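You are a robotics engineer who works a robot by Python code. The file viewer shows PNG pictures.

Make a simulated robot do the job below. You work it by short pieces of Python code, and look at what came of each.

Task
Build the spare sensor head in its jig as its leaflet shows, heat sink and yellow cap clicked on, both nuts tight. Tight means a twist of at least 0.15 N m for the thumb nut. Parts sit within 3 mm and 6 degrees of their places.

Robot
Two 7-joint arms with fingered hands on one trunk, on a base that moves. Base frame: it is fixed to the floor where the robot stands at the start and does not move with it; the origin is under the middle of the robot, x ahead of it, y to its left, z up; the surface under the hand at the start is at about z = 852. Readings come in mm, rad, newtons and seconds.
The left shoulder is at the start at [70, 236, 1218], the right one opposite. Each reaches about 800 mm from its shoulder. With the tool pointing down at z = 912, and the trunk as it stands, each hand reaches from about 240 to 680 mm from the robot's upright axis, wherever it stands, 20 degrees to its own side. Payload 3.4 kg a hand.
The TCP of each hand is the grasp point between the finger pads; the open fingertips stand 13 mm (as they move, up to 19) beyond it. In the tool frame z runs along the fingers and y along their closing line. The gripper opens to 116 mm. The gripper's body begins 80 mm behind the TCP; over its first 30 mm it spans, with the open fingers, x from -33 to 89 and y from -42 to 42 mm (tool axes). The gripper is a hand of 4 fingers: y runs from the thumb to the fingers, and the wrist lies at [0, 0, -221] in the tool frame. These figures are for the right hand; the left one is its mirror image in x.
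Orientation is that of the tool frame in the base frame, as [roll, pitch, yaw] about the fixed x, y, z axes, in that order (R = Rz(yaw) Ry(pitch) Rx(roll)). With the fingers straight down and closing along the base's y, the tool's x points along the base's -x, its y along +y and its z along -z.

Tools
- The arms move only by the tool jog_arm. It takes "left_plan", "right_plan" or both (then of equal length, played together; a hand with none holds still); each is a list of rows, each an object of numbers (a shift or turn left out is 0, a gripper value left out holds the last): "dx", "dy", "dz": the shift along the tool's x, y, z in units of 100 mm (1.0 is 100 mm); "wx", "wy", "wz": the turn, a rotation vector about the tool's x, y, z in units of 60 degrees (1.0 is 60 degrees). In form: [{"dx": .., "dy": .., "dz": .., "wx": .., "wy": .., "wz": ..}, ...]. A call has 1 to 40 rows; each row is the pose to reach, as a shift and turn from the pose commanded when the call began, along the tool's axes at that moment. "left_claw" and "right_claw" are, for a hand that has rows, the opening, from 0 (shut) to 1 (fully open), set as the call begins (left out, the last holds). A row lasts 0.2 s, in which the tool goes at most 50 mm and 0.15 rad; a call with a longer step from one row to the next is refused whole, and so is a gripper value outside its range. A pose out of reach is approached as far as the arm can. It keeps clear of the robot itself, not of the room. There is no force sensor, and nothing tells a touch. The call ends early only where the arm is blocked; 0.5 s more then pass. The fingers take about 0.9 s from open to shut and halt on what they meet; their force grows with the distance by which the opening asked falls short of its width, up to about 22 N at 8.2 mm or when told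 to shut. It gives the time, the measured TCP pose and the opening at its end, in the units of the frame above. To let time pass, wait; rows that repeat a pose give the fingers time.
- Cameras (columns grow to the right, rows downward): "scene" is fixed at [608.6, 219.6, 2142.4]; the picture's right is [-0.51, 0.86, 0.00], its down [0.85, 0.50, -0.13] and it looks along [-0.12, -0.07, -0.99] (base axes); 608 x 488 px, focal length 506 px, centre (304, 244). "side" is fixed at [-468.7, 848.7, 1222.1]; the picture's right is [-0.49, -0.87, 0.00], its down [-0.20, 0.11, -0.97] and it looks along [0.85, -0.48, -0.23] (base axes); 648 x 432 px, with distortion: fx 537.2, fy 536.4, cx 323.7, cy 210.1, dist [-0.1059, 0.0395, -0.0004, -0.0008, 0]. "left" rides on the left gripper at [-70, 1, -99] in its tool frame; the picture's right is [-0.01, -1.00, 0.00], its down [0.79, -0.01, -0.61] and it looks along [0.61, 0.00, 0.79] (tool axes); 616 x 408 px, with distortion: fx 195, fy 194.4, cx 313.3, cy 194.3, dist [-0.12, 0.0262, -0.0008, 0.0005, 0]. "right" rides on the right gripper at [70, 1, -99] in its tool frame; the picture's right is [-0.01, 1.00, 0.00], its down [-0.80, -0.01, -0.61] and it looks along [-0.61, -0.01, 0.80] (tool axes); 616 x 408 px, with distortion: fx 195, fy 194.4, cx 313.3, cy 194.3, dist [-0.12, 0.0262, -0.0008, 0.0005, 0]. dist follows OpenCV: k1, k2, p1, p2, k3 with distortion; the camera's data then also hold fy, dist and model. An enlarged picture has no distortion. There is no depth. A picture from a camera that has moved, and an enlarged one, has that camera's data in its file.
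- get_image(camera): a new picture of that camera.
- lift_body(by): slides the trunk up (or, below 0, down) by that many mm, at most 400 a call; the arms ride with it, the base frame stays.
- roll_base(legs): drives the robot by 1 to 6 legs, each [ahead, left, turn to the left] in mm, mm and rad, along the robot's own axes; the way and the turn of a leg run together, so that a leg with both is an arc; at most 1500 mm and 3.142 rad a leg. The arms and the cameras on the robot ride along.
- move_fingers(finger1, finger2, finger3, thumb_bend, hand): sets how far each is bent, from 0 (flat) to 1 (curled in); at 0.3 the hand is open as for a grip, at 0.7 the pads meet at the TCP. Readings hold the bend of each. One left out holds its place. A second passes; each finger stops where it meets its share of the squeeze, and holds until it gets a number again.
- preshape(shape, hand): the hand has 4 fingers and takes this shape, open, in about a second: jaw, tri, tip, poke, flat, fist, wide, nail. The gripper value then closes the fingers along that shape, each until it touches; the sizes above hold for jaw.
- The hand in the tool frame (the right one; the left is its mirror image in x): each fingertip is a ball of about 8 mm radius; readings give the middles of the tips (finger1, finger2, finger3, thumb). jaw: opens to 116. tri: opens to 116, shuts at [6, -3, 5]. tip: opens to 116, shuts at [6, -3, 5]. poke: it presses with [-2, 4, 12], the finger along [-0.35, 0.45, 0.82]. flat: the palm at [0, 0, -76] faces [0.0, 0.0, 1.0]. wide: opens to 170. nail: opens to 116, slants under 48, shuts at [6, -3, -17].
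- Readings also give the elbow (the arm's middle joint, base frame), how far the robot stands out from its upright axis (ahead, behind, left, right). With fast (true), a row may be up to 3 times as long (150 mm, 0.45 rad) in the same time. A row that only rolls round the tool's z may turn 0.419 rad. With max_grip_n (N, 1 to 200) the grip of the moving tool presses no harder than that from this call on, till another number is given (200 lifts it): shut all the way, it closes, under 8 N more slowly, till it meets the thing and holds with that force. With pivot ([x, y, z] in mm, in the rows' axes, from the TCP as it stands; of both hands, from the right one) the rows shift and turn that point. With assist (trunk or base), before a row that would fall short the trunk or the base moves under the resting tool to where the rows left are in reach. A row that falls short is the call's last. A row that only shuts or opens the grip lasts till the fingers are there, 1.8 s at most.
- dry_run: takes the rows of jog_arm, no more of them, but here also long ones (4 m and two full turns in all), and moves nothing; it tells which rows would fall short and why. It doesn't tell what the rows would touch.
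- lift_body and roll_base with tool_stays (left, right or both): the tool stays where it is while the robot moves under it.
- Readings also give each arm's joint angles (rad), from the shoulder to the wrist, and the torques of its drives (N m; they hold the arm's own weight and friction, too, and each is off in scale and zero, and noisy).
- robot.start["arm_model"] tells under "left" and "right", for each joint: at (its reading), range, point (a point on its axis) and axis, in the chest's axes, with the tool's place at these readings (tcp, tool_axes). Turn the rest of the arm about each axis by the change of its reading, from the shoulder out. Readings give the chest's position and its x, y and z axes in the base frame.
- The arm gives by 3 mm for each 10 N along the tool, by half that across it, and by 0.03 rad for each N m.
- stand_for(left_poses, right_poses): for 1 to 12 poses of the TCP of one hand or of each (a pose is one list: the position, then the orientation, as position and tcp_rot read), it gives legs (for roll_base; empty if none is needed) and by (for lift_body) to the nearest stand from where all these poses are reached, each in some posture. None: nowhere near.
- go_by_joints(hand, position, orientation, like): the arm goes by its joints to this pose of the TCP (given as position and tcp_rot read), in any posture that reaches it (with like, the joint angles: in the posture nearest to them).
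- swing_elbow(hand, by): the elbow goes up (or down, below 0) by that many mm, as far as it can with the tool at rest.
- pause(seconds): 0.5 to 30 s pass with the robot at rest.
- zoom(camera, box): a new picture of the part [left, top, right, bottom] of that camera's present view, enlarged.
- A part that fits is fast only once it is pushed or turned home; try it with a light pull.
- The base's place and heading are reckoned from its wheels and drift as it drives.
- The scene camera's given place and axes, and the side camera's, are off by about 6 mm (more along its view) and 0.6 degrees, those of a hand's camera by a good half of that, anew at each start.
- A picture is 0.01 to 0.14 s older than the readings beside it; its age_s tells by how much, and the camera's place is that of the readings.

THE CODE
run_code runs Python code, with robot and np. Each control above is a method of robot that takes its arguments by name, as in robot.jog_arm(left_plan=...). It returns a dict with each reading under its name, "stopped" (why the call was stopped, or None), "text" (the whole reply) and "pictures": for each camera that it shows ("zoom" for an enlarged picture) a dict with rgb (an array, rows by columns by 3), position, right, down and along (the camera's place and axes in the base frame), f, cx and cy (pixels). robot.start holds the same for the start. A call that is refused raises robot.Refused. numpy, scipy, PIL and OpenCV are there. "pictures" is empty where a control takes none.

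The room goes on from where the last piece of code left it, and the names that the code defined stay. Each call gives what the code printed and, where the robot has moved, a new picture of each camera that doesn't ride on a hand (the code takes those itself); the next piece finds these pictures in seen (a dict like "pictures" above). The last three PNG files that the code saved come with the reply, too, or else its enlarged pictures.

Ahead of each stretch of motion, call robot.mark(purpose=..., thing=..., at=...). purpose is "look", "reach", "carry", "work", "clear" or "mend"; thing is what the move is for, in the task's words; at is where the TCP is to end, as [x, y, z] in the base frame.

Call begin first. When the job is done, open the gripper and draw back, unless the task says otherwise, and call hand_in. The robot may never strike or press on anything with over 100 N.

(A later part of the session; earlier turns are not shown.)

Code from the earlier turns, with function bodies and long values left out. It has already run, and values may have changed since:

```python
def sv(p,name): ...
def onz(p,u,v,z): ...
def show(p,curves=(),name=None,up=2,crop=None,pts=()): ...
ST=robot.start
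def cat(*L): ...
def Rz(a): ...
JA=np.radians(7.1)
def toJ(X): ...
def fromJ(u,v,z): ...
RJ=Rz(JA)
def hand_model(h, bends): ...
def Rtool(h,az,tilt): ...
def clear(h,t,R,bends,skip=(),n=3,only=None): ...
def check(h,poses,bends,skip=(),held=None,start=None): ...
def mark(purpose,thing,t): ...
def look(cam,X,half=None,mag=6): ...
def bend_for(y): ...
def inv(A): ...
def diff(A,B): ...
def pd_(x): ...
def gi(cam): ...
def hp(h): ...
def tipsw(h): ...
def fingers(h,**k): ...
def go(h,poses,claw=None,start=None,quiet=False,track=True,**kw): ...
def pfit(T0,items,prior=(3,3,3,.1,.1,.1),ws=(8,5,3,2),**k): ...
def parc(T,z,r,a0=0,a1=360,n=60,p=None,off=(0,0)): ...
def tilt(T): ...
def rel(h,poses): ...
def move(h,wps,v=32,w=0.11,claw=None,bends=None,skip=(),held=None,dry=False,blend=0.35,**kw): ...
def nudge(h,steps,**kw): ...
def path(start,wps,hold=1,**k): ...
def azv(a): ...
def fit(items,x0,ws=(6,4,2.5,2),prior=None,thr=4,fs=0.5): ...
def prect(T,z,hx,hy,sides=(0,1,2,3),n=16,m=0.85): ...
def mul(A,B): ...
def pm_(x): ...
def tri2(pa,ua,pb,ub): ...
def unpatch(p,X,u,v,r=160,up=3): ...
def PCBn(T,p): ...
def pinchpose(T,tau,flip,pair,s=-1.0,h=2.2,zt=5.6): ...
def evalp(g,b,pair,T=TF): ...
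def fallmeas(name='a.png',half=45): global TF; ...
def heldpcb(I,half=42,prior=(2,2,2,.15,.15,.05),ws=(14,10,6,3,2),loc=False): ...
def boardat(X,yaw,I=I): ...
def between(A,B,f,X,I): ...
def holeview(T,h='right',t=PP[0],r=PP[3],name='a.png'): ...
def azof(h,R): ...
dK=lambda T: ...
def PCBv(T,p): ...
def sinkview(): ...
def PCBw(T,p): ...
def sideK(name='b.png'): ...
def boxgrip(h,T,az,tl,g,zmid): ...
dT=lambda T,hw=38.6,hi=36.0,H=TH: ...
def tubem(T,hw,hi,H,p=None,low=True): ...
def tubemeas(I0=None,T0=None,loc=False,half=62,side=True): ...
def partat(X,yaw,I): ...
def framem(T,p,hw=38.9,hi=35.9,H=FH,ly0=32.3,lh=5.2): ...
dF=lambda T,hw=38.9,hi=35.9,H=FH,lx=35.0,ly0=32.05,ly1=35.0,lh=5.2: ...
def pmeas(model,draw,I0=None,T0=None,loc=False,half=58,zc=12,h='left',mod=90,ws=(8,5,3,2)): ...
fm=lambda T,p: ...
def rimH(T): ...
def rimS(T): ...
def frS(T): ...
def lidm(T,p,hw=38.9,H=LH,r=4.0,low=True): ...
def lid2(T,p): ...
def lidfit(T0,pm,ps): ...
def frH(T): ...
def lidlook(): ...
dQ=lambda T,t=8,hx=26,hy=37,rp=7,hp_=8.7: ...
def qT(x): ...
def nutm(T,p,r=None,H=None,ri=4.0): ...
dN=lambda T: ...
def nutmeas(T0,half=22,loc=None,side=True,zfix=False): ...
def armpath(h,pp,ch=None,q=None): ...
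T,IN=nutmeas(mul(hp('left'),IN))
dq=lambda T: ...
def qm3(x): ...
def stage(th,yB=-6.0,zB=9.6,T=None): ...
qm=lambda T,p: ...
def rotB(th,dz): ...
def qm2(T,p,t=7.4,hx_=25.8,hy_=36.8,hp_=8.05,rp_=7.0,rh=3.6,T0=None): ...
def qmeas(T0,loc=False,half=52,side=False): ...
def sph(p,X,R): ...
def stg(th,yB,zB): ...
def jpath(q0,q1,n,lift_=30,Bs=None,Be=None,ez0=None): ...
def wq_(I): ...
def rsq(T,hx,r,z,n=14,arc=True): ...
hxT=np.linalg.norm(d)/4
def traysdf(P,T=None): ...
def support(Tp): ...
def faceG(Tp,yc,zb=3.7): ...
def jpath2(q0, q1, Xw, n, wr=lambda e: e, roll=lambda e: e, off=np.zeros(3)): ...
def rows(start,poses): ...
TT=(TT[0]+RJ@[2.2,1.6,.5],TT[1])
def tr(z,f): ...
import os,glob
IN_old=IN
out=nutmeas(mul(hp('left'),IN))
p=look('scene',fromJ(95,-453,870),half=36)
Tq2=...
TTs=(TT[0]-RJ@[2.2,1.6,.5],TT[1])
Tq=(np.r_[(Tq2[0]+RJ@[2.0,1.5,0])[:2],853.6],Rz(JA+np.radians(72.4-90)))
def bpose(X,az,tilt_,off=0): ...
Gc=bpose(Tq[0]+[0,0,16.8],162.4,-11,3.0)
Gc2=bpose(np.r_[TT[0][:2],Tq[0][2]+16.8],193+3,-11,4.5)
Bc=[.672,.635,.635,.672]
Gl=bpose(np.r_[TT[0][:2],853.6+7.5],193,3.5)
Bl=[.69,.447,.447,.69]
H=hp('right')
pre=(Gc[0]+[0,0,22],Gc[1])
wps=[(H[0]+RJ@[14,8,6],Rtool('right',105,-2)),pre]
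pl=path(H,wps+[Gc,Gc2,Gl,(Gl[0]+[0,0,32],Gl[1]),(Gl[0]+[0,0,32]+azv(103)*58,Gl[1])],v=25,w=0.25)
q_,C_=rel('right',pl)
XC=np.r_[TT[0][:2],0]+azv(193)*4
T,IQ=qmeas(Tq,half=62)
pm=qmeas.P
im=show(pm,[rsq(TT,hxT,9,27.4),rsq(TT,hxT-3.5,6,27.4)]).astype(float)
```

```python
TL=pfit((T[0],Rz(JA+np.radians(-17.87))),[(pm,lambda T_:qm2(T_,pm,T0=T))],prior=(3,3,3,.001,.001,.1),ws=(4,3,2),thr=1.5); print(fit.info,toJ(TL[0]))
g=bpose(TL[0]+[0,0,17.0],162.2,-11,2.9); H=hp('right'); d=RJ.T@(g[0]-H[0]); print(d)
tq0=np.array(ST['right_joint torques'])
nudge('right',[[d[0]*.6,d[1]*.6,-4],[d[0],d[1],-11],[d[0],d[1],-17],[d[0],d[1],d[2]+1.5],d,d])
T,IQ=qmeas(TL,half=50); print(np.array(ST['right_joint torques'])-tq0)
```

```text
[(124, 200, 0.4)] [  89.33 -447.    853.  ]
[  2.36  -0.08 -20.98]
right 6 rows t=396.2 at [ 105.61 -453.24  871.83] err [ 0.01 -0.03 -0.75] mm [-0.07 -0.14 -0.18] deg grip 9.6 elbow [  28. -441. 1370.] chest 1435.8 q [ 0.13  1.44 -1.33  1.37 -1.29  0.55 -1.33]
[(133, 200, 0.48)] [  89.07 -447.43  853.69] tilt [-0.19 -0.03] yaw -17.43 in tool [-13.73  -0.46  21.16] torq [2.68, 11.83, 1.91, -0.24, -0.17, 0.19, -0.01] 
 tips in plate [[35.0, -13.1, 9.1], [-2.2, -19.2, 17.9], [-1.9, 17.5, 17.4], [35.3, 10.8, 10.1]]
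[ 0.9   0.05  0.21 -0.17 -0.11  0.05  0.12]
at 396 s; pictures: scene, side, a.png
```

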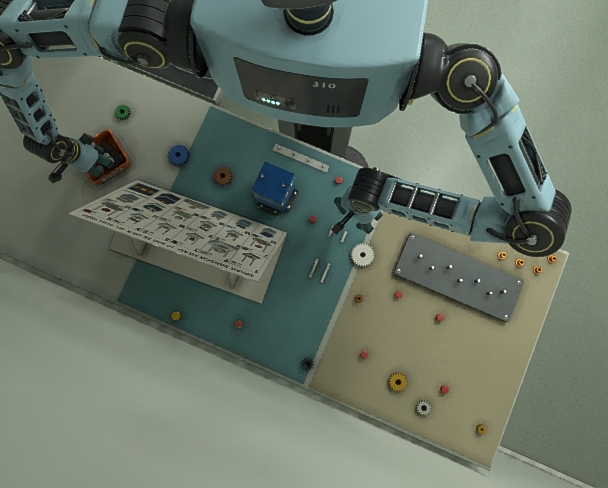

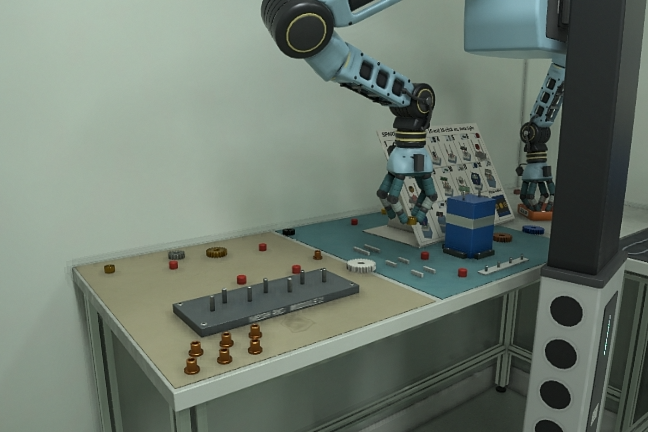

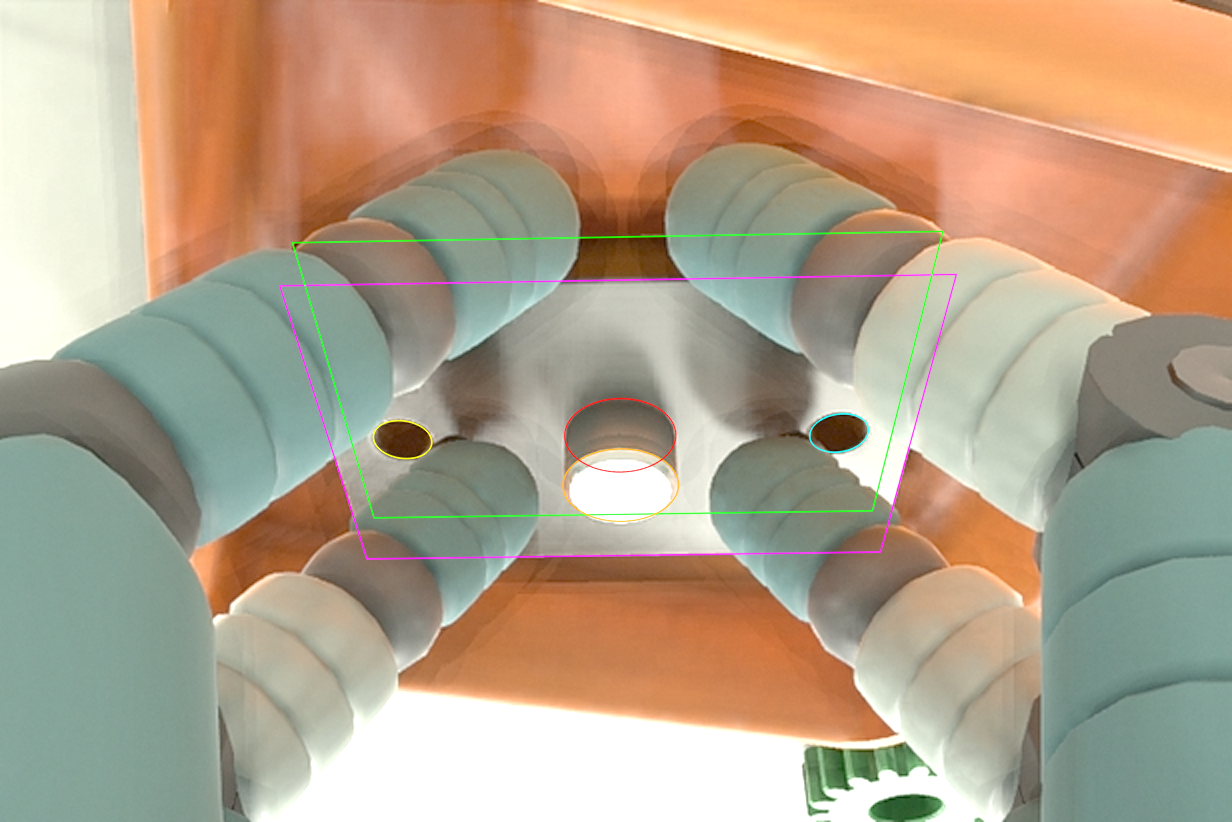

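```python
H=hp('right'); d=RJ.T@(T[1]@[-.6,.5,-.7]); nudge('right',[d],quiet=True)
fingers('right',finger2=0.672,finger3=0.672)
T,IQ=qmeas(T,half=50); os.replace('a.png','c.png')
H=hp('right'); pB=T[0].copy(); D=np.r_[(XC+RJ@[.8,.8,0]-T[0])[:2],0]; print(RJ.T@D)
def tr(f,ang=33):
    Rr=Rz(np.radians(ang*f)); return (pB+Rr@(H[0]-pB)+D*f,Rr@H[1])
pp=[tr(f) for f in (.05,.16,.32,.5,.68,.84,.95,1,1)]
print(check('right',pp,[.672]*4,skip=('table',),start=H)[:2])
q,C=rel('right',pp); go('right',q,start=C)
T,IQ=qmeas(mul(hp('right'),IQ),half=56)
```

```text
t 397.7 bend [0.67, 0.65, 0.67, 0.66] tips [[18.9, 12.4, 5.4], [-19.3, 14.2, 6.4], [-18.9, -10.6, 5.2], [18.9, -11.5, 4.4]] w 9.6
[(129, 200, 0.44)] [  89.32 -448.64  854.44] tilt [0.21 0.08] yaw -17.19 in tool [-13.14   1.21  21.6 ] torq [2.02, 11.99, 1.29, -0.27, -0.31, 0.03, -0.06] 
 tips in plate [[34.4, -11.6, 9.8], [-3.3, -13.0, 16.1], [-2.4, 11.8, 17.2], [34.9, 12.3, 10.8]]
[ 2.76 -6.75  0.  ]
[(-1.4, 'tray', 6, [19.0, -25.0, -14.0]), (47.1, 'leaflet', 7, [19.0, -40.0, -35.0])]
right 9 rows t=400.1 at [ 107.83 -449.4   872.34] err [0.22 0.3  0.74] mm [-0.15  0.17  0.3 ] deg grip 9.5 elbow [  30. -440. 1374.] chest 1435.2 q [ 0.17  1.43 -1.35  1.45 -1.64  0.59 -1.56]
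[(77, 200, 0.54)] [  89.67 -454.75  854.31] tilt [ 3.48 -3.85] yaw 11.51 in tool [-15.02   0.29  21.39] torq [2.89, 9.63, 2.27, 0.64, -0.07, -0.09, -0.09] 
 tips in plate [[36.7, -8.6, 11.5], [-0.6, -12.0, 17.8], [-2.8, 15.1, 15.5], [35.5, 15.4, 11.6]]
at 400 s; pictures: scene, side, c.png, a.png
```

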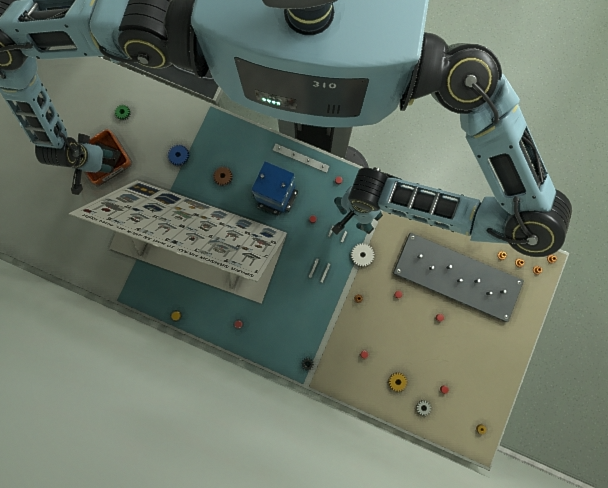

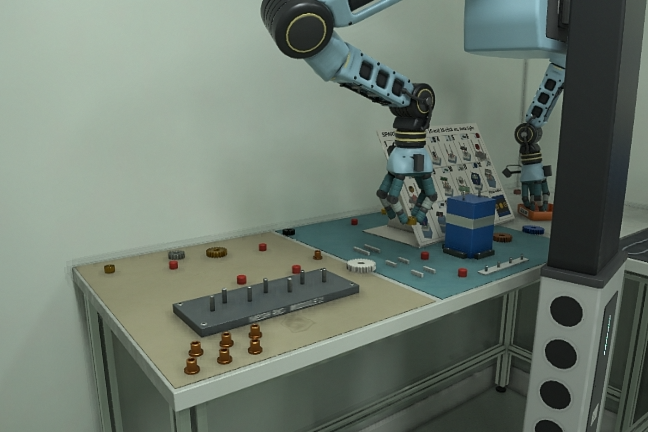

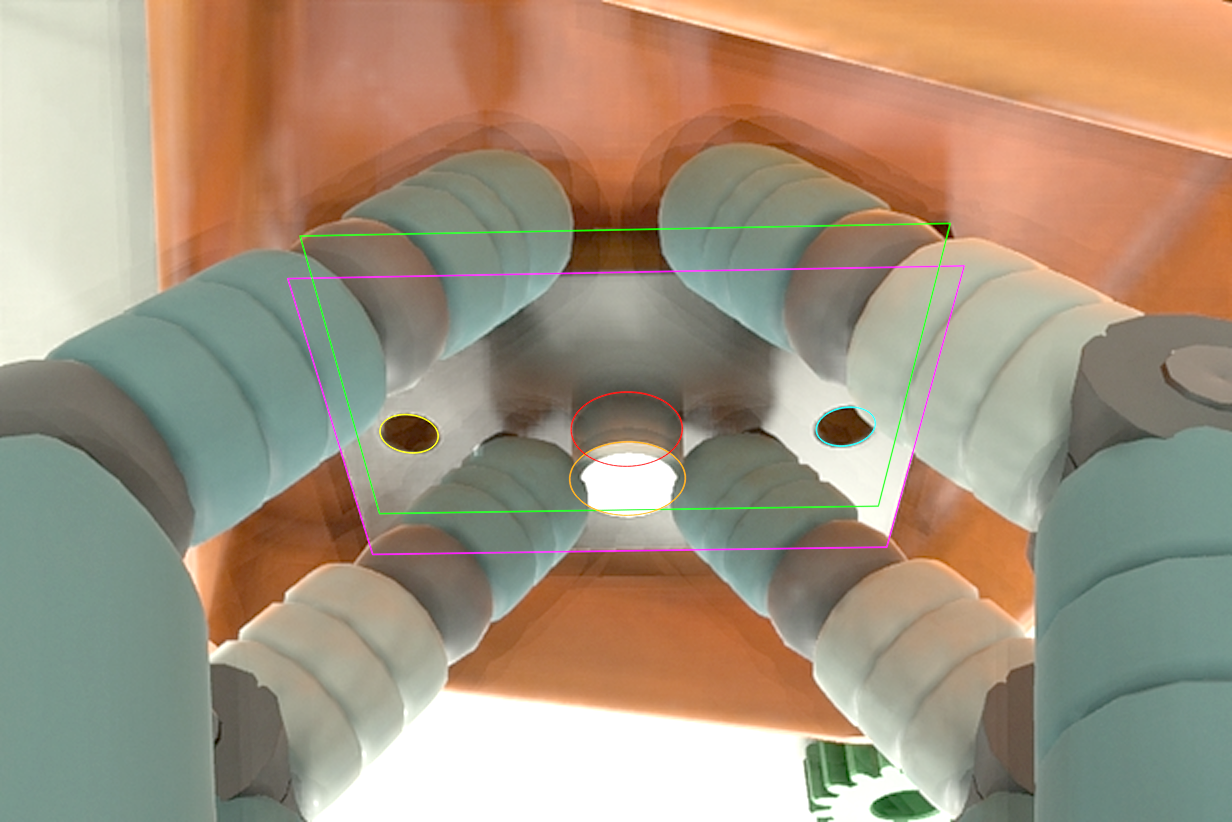

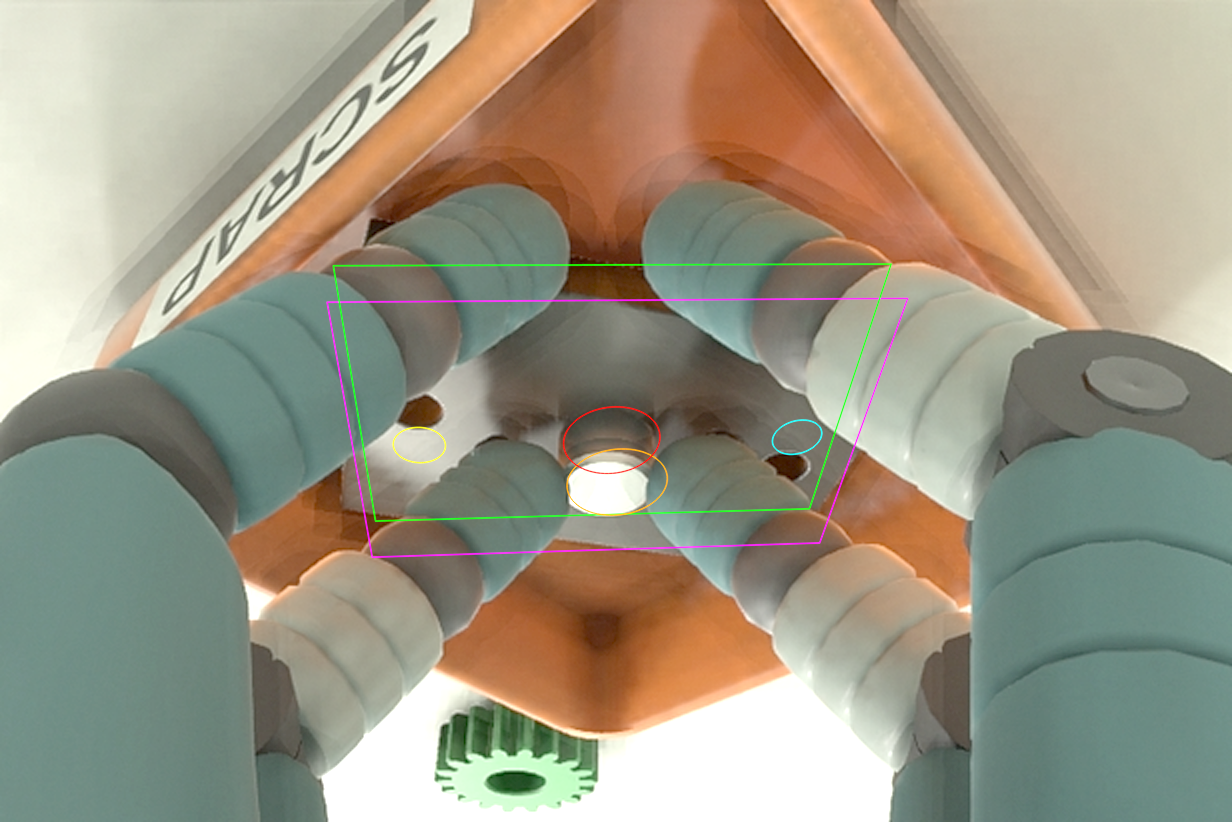

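```python
def levmeas(X,yaw,half=56,name='a.png',extra=()):
    pm=look('right',X+[0,0,4],half=half); T0=(X,Rz(JA+np.radians(yaw)))
    T=pfit(T0,[(pm,lambda T_:qm2(T_,pm,T0=T0))],prior=(3,3,2,.002,.002,.1),ws=(12,7,4,2),thr=1.5); I=mul(inv(hp('right')),T)
    print(fit.info,toJ(T[0]),'yaw %.2f'%(np.degrees(np.arctan2(T[1][1,0],T[1][0,0])-JA)),'in tool',I[0].round(2),'\n tips in plate',((tipsw('right')-T[0])@T[1]).round(1).tolist())
    im=show(pm,dq(T)+list(extra)).astype(float); sv(np.clip((im/255)**0.7*275,0,255).astype(np.uint8),name); levmeas.P=pm; return T,I
T,IQ=levmeas(np.r_[T[0][:2],853.8],3.5,half=70,extra=[rsq(TT,hxT-3.5,6,27.4)])
f=gi('scene'); p=look('scene',fromJ(95,-453,870),half=36)
im=show(p,[rsq(TTs,hxT,9,27.4)]).astype(float); sv(np.clip((im/255)**0.6*300,0,255).astype(np.uint8),'b.png')
```

```text
[(115, 200, 0.45)] [  89.52 -454.51  853.83] yaw 1.17 in tool [-15.01   0.01  21.87] 
 tips in plate [[38.4, -2.9, 9.5], [2.7, -13.3, 17.3], [-4.3, 13.1, 17.2], [33.1, 20.5, 11.6]]
at 400 s; pictures: a.png, b.png
```

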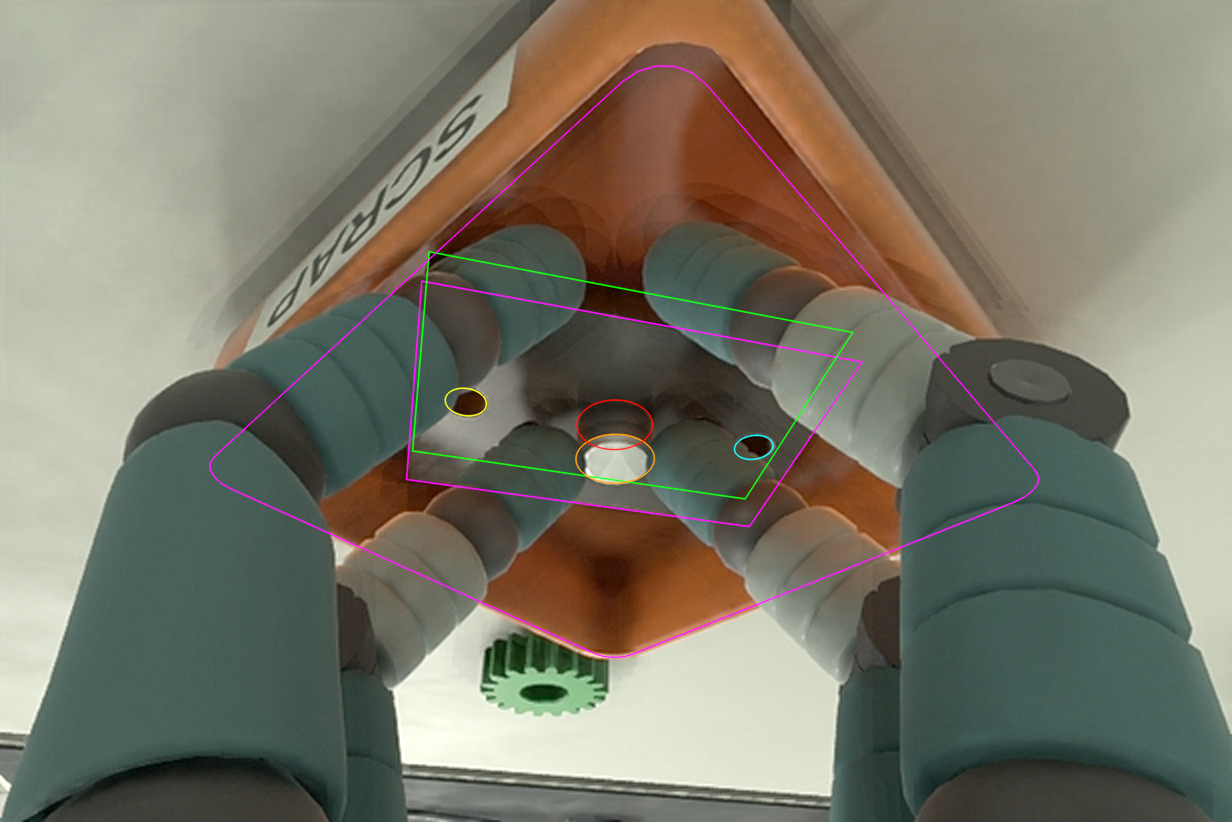

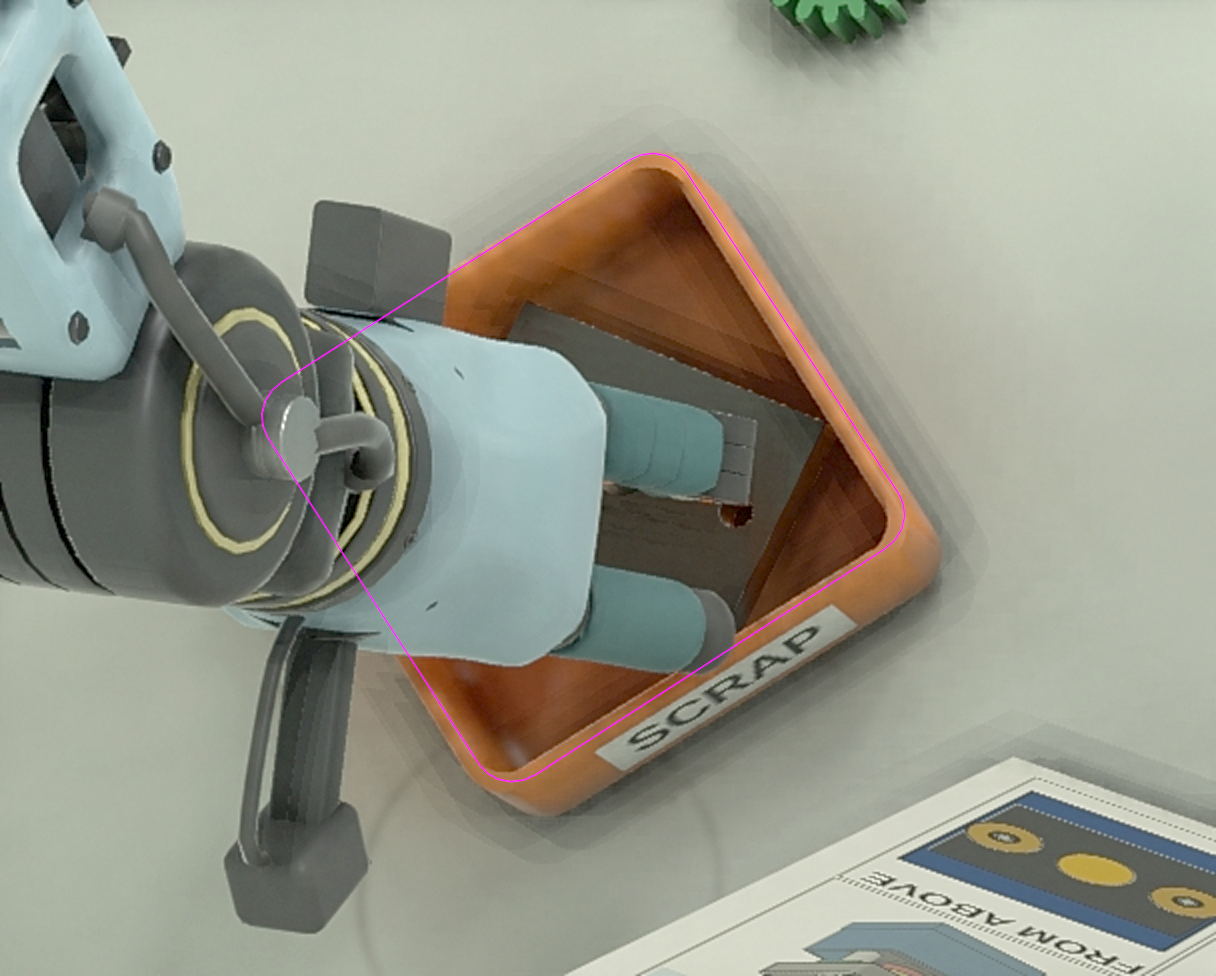

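```python
pm=levmeas.P
def up2(u,v,z): return onz(pm,u/2,v/2,z)
for z in (876.9,877.9,878.9):
    pts=[(636,58),(540,146),(430,240),(725,55),(820,165),(900,258),(490,606),(580,650),(650,650),(740,608)]
    L=np.array([(up2(u,v,z)-TT[0])@TT[1] for u,v in pts]); print(z,L[:,:2].round(1).tolist())
TT0=TT
res=[]
for sk in (0,2,4,6):
    for lat in (0,1,2,3):
        az=91.2+90+sk; g=bpose(np.r_[T[0][:2],853.7+7.3]+azv(az+180)*lat,az,3.5); b=float(bend_for(44.8/np.cos(np.radians(sk))))
        M=hand_model('right',[.695,b,b,.695]); P=g[0]+M[:,:3]@g[1].T; d=traysdf(P)-M[:,3]; A_=M[:,0]>0
        Lp=(P-T[0])@T[1]; dpl=np.linalg.norm(np.maximum(np.abs(Lp-[0,0,3.7])-[25.8,36.8,3.7],0),axis=1)-M[:,3]
        print(sk,lat,'tray A %.1f B %.1f  plate A %.1f B %.1f'%(d[A_].min(),d[~A_].min(),dpl[A_].min(),dpl[~A_].min()))
```

```text
876.9 [[-46.5, -50.5], [-32.6, -50.6], [-13.9, -51.3], [-53.2, -44.7], [-53.6, -27.7], [-54.1, -9.8], [51.8, 14.0], [53.1, 42.3], [41.2, 53.5], [13.9, 51.1]]
877.9 [[-46.8, -50.9], [-33.0, -50.9], [-14.6, -51.7], [-53.3, -45.1], [-53.8, -28.3], [-54.3, -10.7], [50.3, 12.8], [51.5, 40.8], [39.8, 51.8], [12.9, 49.5]]
878.9 [[-47.0, -51.2], [-33.5, -51.3], [-15.3, -52.0], [-53.5, -45.5], [-54.0, -28.9], [-54.5, -11.5], [48.8, 11.6], [50.0, 39.2], [38.5, 50.1], [11.8, 47.8]]
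0 0 tray A 3.9 B -2.2  plate A 4.3 B -0.0
0 1 tray A 3.2 B -1.7  plate A 5.3 B -0.0
0 2 tray A 2.4 B -1.1  plate A 6.3 B -0.0
0 3 tray A 1.6 B -0.6  plate A 7.3 B -0.0
2 0 tray A 4.0 B -1.3  plate A 4.0 B -0.0
2 1 tray A 3.2 B -0.8  plate A 5.0 B -0.0
2 2 tray A 2.5 B -0.2  plate A 6.0 B -0.1
2 3 tray A 1.7 B 0.3  plate A 6.9 B -0.1
4 0 tray A 3.7 B -0.4  plate A 3.6 B -0.0
4 1 tray A 3.2 B 0.2  plate A 4.6 B -0.1
4 2 tray A 2.6 B 0.7  plate A 5.6 B -0.1
4 3 tray A 1.9 B 1.3  plate A 6.6 B -0.2
6 0 tray A 3.3 B 0.5  plate A 3.2 B -0.0
6 1 tray A 2.7 B 1.1  plate A 4.2 B -0.1
6 2 tray A 2.2 B 1.7  plate A 5.2 B -0.2
6 3 tray A 1.7 B 2.3  plate A 6.1 B -0.3
at 400 s; pictures: none, as the robot has not moved
```

```python
az=185.2; b=float(bend_for(45.0)); Bl=[.695,b,b,.695]
Xb=np.r_[T[0][:2],T[0][2]]+azv(az+180)*2.3
g1=bpose(Xb+[0,0,18],az,3.5); g2=bpose(Xb+[0,0,12.5],az,3.5)
print(check('right',[hp('right'),g1,g2],Bl,skip=('table',),start=hp('right'))[:2])
fingers('right',finger1=.695,thumb_bend=.695,finger2=b,finger3=b)
move('right',[g1],v=6,w=0.07)
T,IQ=levmeas(T[0],1.2,half=62)
```

```text
[(-0.4, 'tray', 0, [19.0, -24.0, -16.0]), (48.7, 'leaflet', 0, [19.0, -37.0, -35.0])]
t 401.6 bend [0.69, 0.43, 0.44, 0.7] tips [[18.3, 9.3, 5.0], [-19.7, 48.0, 5.6], [-19.3, -45.1, 5.4], [18.1, -6.0, 5.7]] w 0.5
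right 9 rows t=403.9 at [ 110.3  -454.31  877.29] err [ 0.33 -1.   -0.65] mm [ 0.03 -0.11  0.1 ] deg grip 0.6 elbow [  24. -450. 1396.] chest 1435.1 q [ 0.06  1.53 -1.4   1.55 -1.74  0.17 -1.26]
[(123, 200, 0.42)] [  89.95 -456.09  853.75] yaw 1.06 in tool [-21.88  -0.03  22.18] 
 tips in plate [[39.6, -6.5, 19.7], [5.5, -45.9, 18.1], [-1.7, 45.0, 17.0], [38.7, 9.2, 18.8]]
at 404 s; pictures: scene, side, a.png
```

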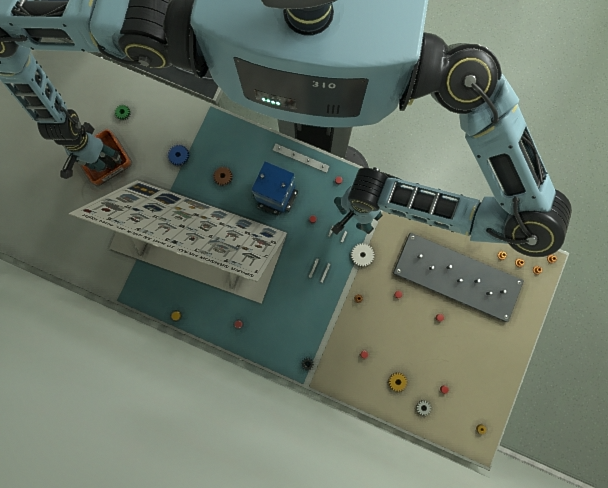

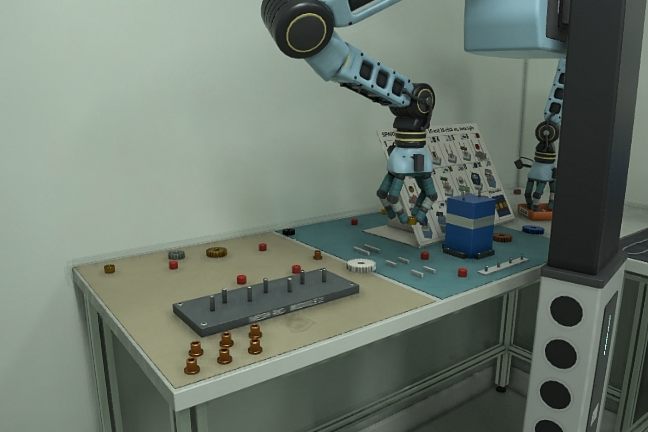

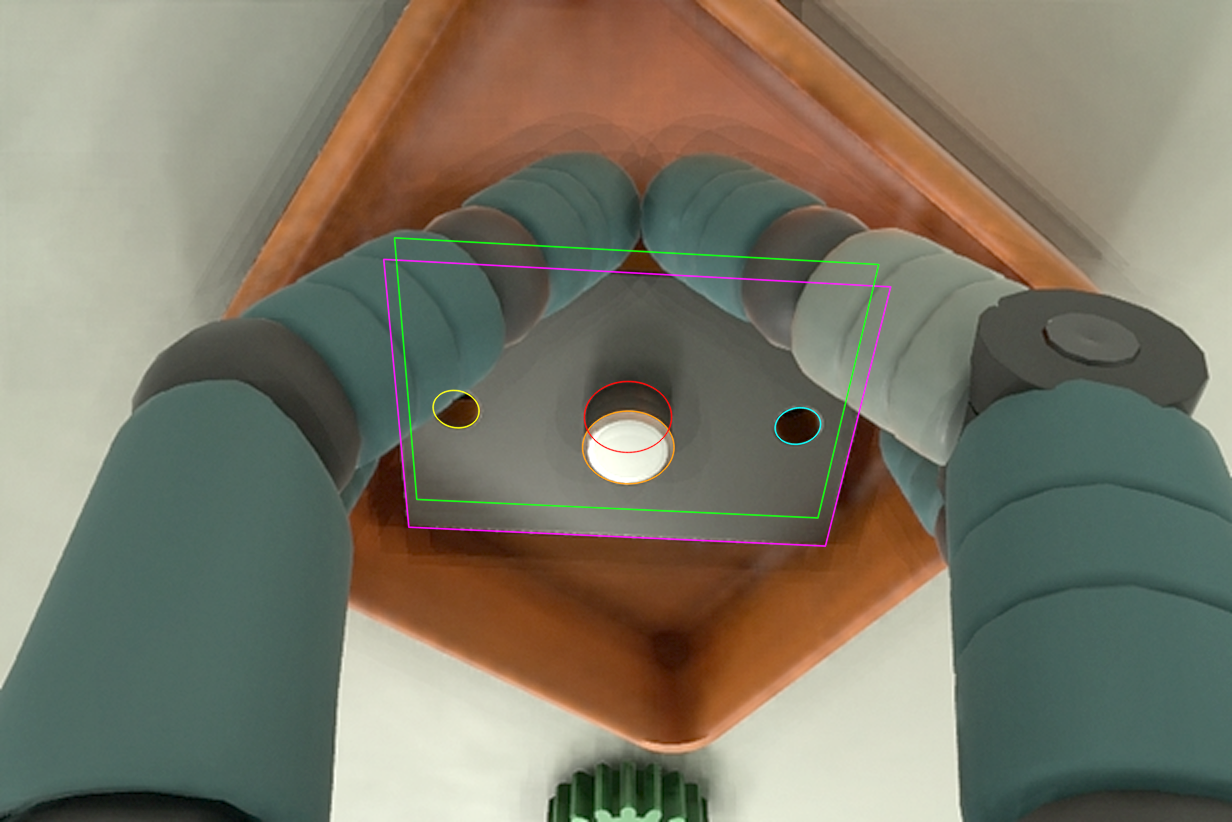

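```python
fingers('right',finger2=.451,finger3=.451)
H=hp('right'); tq0=np.array(ST['right_joint torques'])
Xb=T[0]+azv(az+180)*2.2
pp=[bpose(Xb+[0,0,z],az,t_) for z,t_ in ((15.5,4.2),(12,5),(9,5.5),(7,5.5),(5.8,5.5),(5.8,5.5))]
q,C=rel('right',pp); go('right',q,start=C)
T,IQ=levmeas(T[0],1.1,half=62); print(np.array(ST['right_joint torques'])-tq0,ST['right_bend'],ST['right_fingertips'])
```

```text
t 404.8 bend [0.69, 0.44, 0.45, 0.7] tips [[18.3, 9.3, 5.0], [-19.0, 45.4, 4.8], [-19.3, -45.1, 5.4], [18.5, -6.5, 5.9]] w 0.6
right 6 rows t=406.6 at [ 109.77 -453.92  867.23] err [-0.34 -0.43  0.29] mm [-0.29  0.04  0.15] deg grip 0.6 elbow [  24. -450. 1385.] chest 1435.1 q [ 0.04  1.5  -1.4   1.52 -1.92  0.12 -1.08]
[(150, 200, 0.41)] [  89.51 -455.03  853.89] yaw 1.27 in tool [-21.42  -0.82  11.4 ] 
 tips in plate [[39.6, -7.3, 10.1], [5.4, -44.5, 6.5], [-1.4, 44.1, 7.4], [38.8, 8.5, 9.1]]
[-0.5  -0.03  0.01 -0.22 -0.03  0.04 -0.04] [0.69, 0.45, 0.45, 0.7] [[18.3, 9.3, 5.0], [-18.6, 44.0, 5.4], [-19.0, -44.9, 4.0], [18.5, -6.5, 5.9]]
at 407 s; pictures: scene, side, a.png
```

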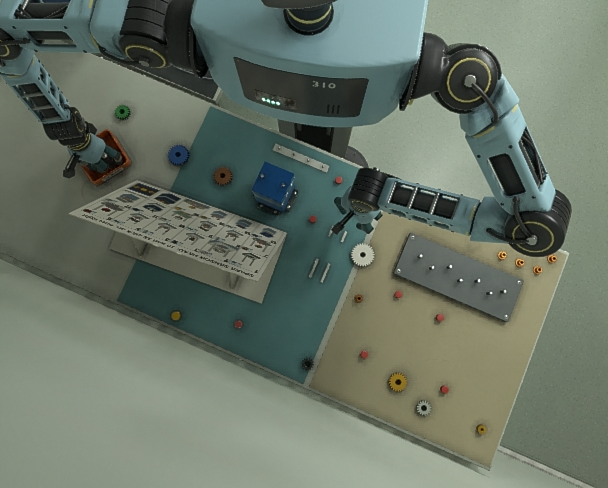

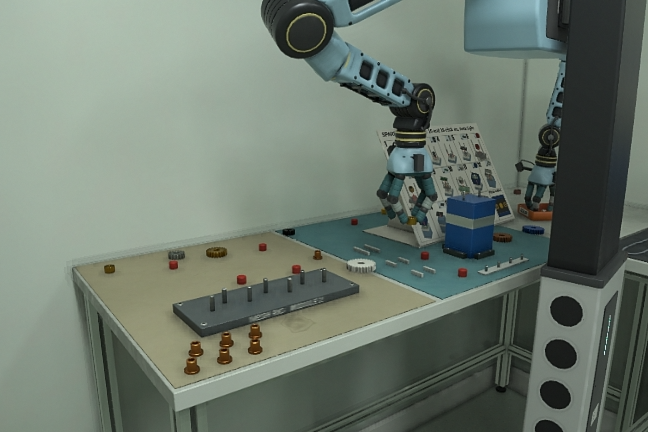

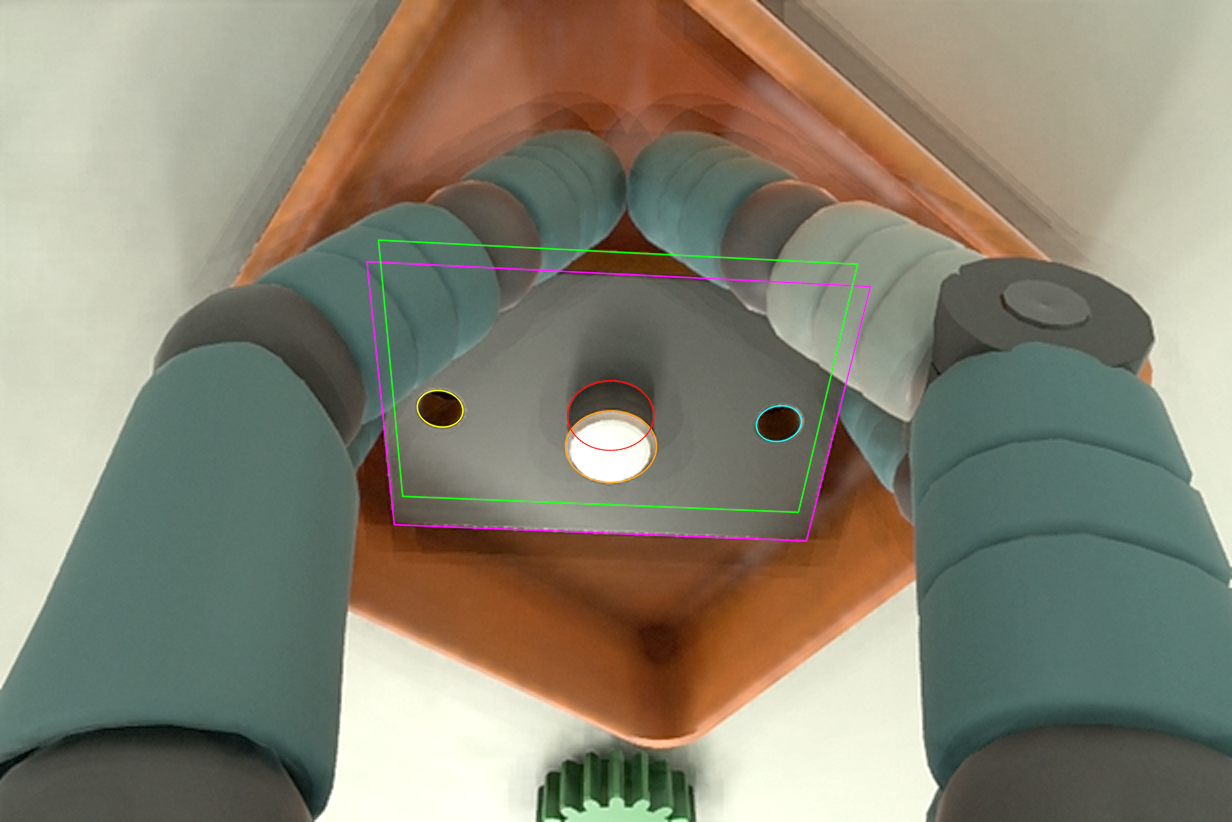

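```python
z0=IQ[0][2]
nudge('right',[[0,0,-1.2],[0,0,-2.0],[0,0,-2.0]],track=False)
T,IQ=levmeas(T[0],1.2,half=62,name='c.png'); print(np.array(ST['right_joint torques'])-tq0,'came down',z0-IQ[0][2])
fingers('right',finger2=.54,finger3=.54)
T,IQ=qmeas(T,half=62); print(np.array(ST['right_joint torques'])-tq0)
```

```text
right 3 rows t=407.9 at [ 108.28 -453.96  866.66] err [-1.7  -0.49  1.61] mm [-0.27  0.16  0.01] deg grip 0.6 elbow [  24. -450. 1385.] chest 1436.0 q [ 0.04  1.49 -1.4   1.52 -1.92  0.12 -1.08]
[(149, 200, 0.43)] [  89.79 -456.09  853.96] yaw 1.23 in tool [-19.66   0.38  10.98] 
 tips in plate [[37.8, -6.3, 9.4], [2.9, -45.2, 7.5], [-2.3, 47.8, 8.3], [37.0, 9.5, 8.4]]
[-0.16 -2.56 -0.07  0.1   0.23 -0.36 -0.15] came down 0.4211582895563879
t 408.8 bend [0.69, 0.46, 0.45, 0.7] tips [[18.3, 9.3, 5.0], [-19.0, 42.6, 5.3], [-19.0, -44.3, 5.0], [18.5, -6.5, 5.9]] w 0.6
[(143, 200, 0.41)] [  89.5  -454.56  853.94] tilt [-0.06 -0.1 ] yaw 1.65 in tool [-19.68  -0.83  12.54] torq [1.44, 9.87, 0.78, 0.52, -0.06, -0.3, -0.05] 
 tips in plate [[37.7, -7.8, 10.8], [2.6, -43.3, 7.7], [-2.5, 43.5, 7.1], [37.1, 8.0, 9.8]]
[-0.3  -2.25 -0.68  0.31  0.1  -0.24  0.  ]
at 409 s; pictures: scene, side, c.png, a.png
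```

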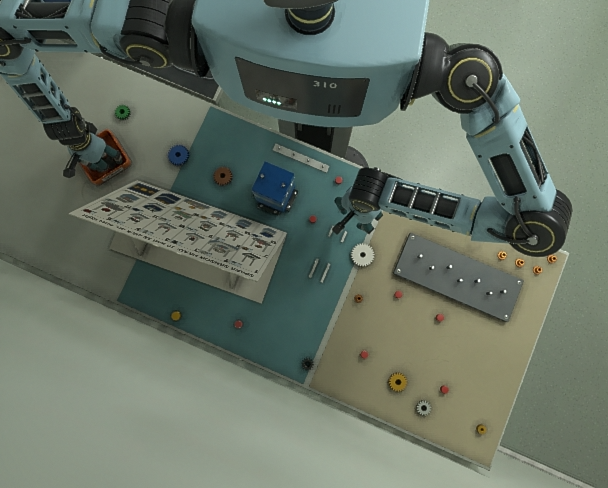

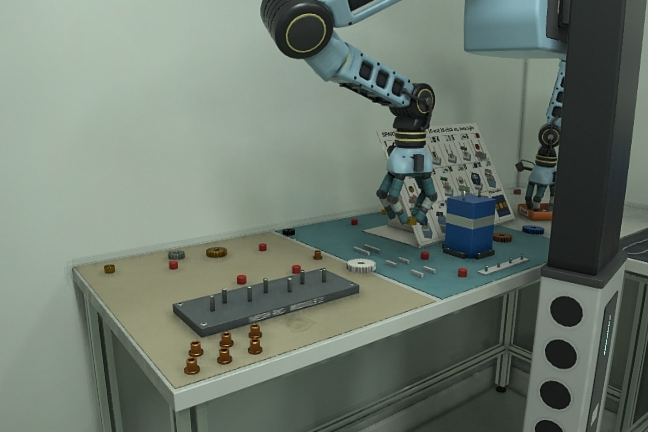

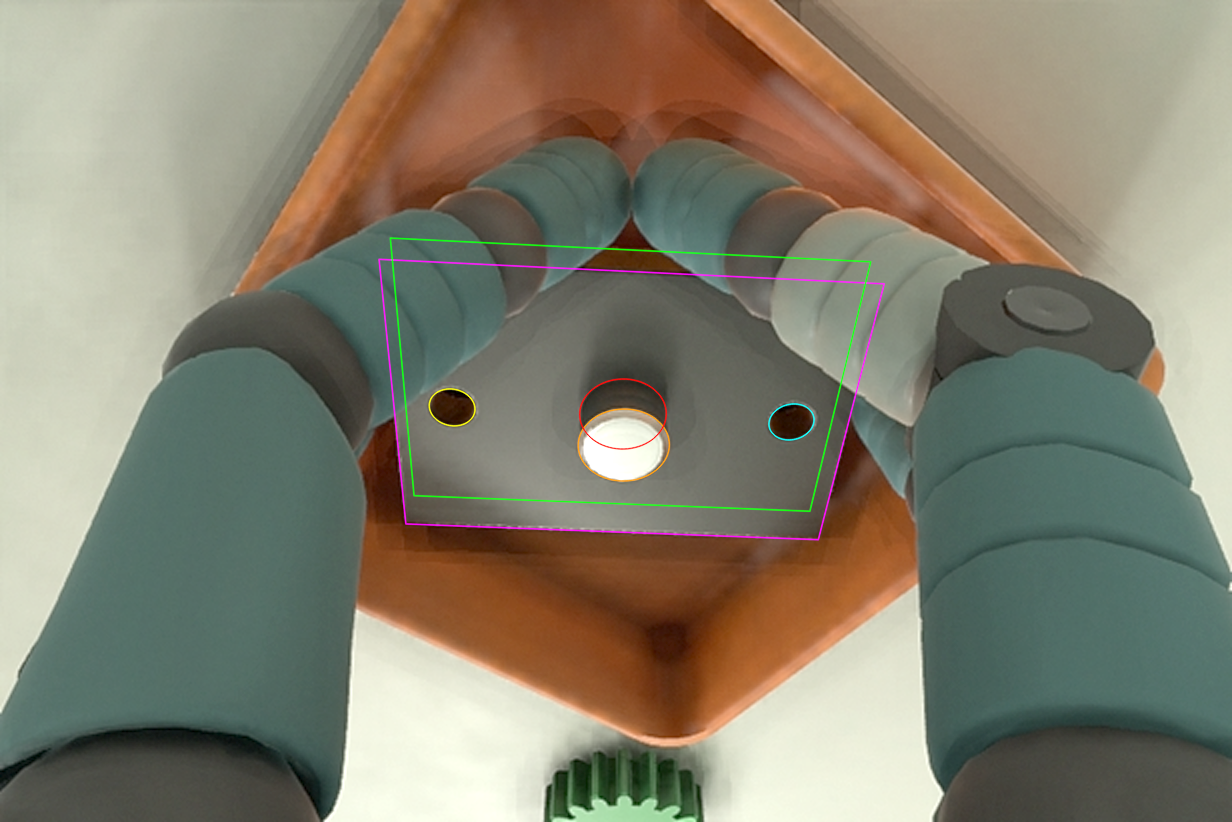

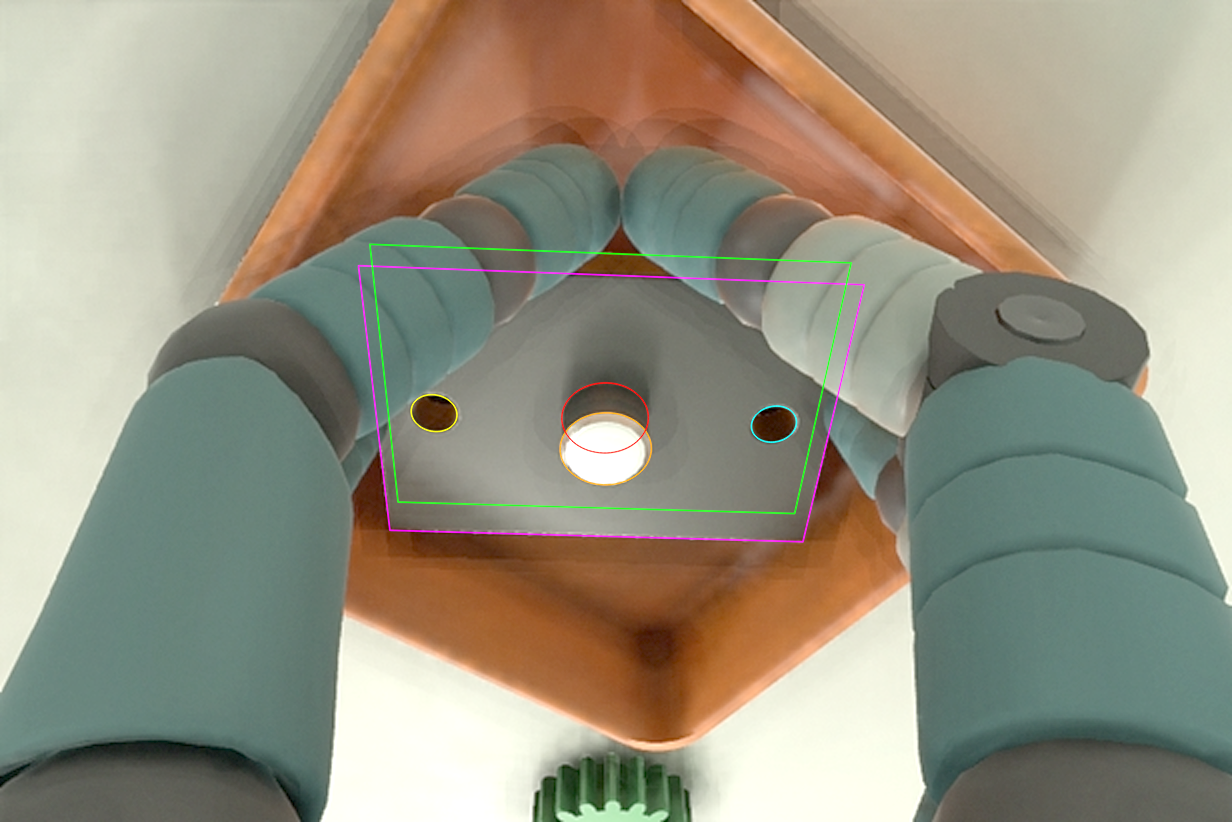

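```python
fingers('right',finger2=.55,finger3=.55)
T,IQ=qmeas(T,half=62); print(np.array(ST['right_joint torques'])-tq0)
```

```text
t 409.7 bend [0.69, 0.46, 0.46, 0.7] tips [[18.3, 9.3, 5.0], [-19.4, 43.5, 5.7], [-19.5, -43.6, 5.6], [18.5, -6.5, 5.9]] w 0.6
[(137, 200, 0.41)] [  89.46 -454.59  853.92] tilt [-0.05 -0.07] yaw 1.67 in tool [-19.76  -0.62  12.66] torq [1.34, 9.25, 0.88, 0.42, -0.11, -0.28, -0.08] 
 tips in plate [[37.8, -7.6, 11.0], [2.4, -44.0, 7.4], [-2.9, 42.9, 6.7], [37.1, 8.2, 9.9]]
[-0.4  -2.87 -0.58  0.21  0.05 -0.22 -0.03]
at 410 s; pictures: scene, side, a.png
```

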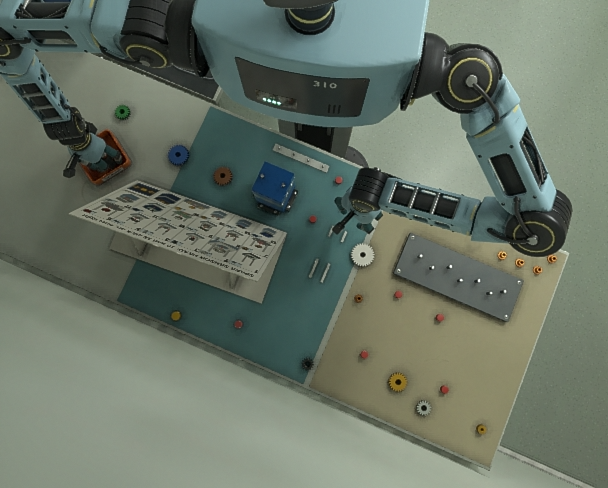

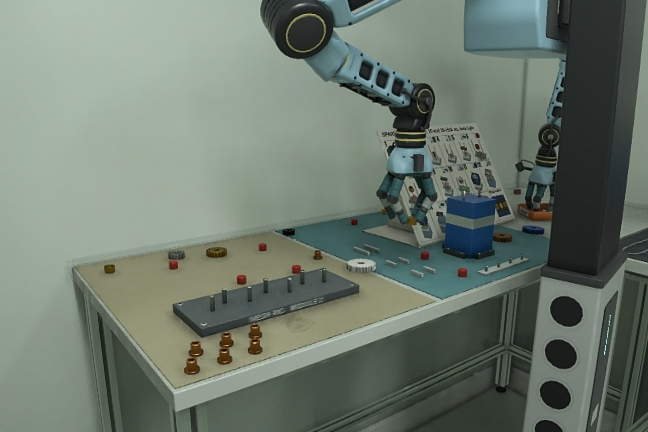

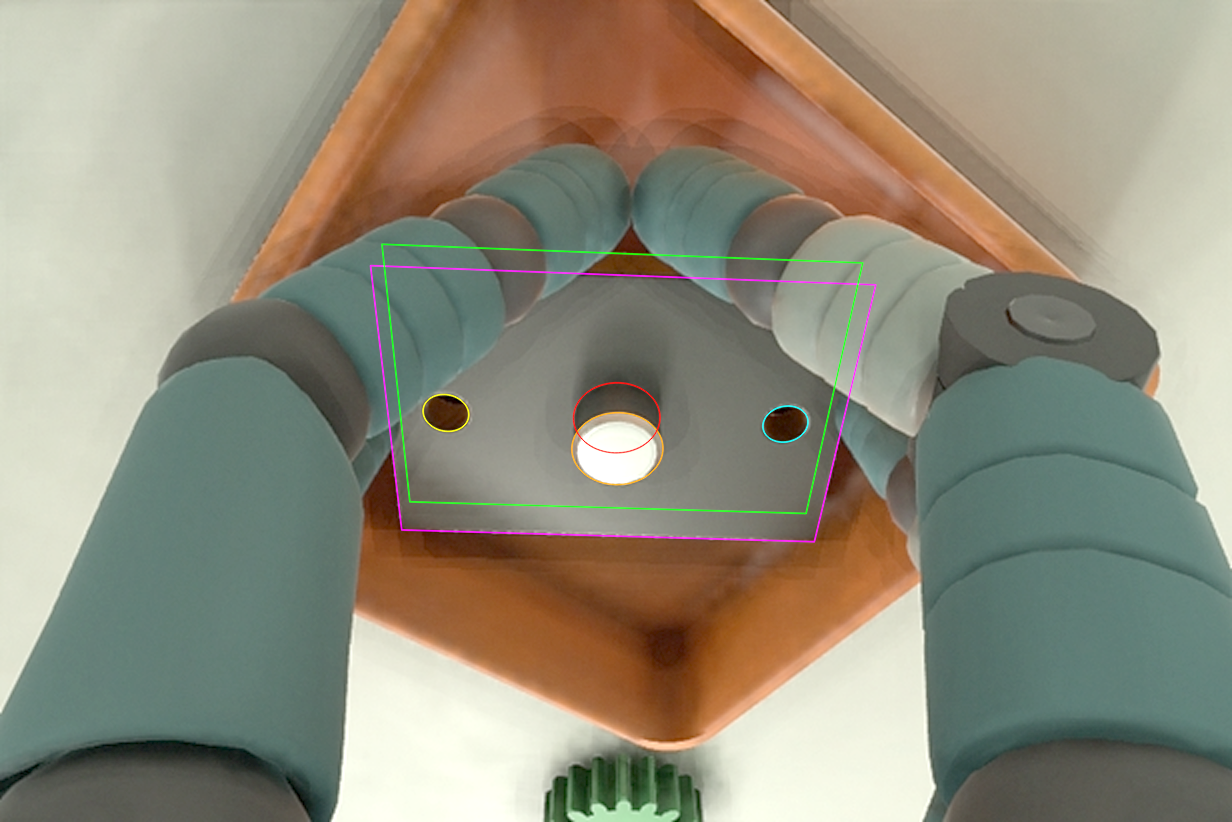

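```python
IQ0=IQ
nudge('right',[[0,0,1.2],[0,0,2.6],[0,0,4.2],[0,0,6],[0,0,7.5],[0,0,7.5]])
print(ST['right_bend'],ST['right_fingertips'])
T,IQ=qmeas(mul(hp('right'),IQ),half=62); print(pd_(diff(IQ,IQ0)))
```

```text
right 6 rows t=411.0 at [ 109.7  -454.05  871.36] err [-0.27 -0.4  -1.19] mm [-0.1   0.02 -0.11] deg grip 0.6 elbow [  24. -449. 1393.] chest 1435.9 q [ 0.04  1.51 -1.4   1.54 -1.93  0.12 -1.07]
[0.69, 0.46, 0.46, 0.7] [[18.3, 9.3, 5.0], [-18.7, 42.7, 6.3], [-19.5, -43.6, 5.6], [18.5, -6.5, 5.9]]
[(134, 200, 0.41)] [  91.24 -454.98  856.19] tilt [-0.92 -0.62] yaw 1.79 in tool [-19.81  -0.75  13.39] torq [1.43, 12.54, 1.16, 0.3, -0.23, -0.06, -0.06] 
 tips in plate [[37.9, -7.8, 11.4], [3.0, -43.2, 7.7], [-2.7, 42.9, 7.2], [37.2, 8.0, 10.3]]
[-0.04 -0.13  0.73] mm [ 0.23  0.53 -0.08] deg
at 411 s; pictures: scene, side, a.png
```

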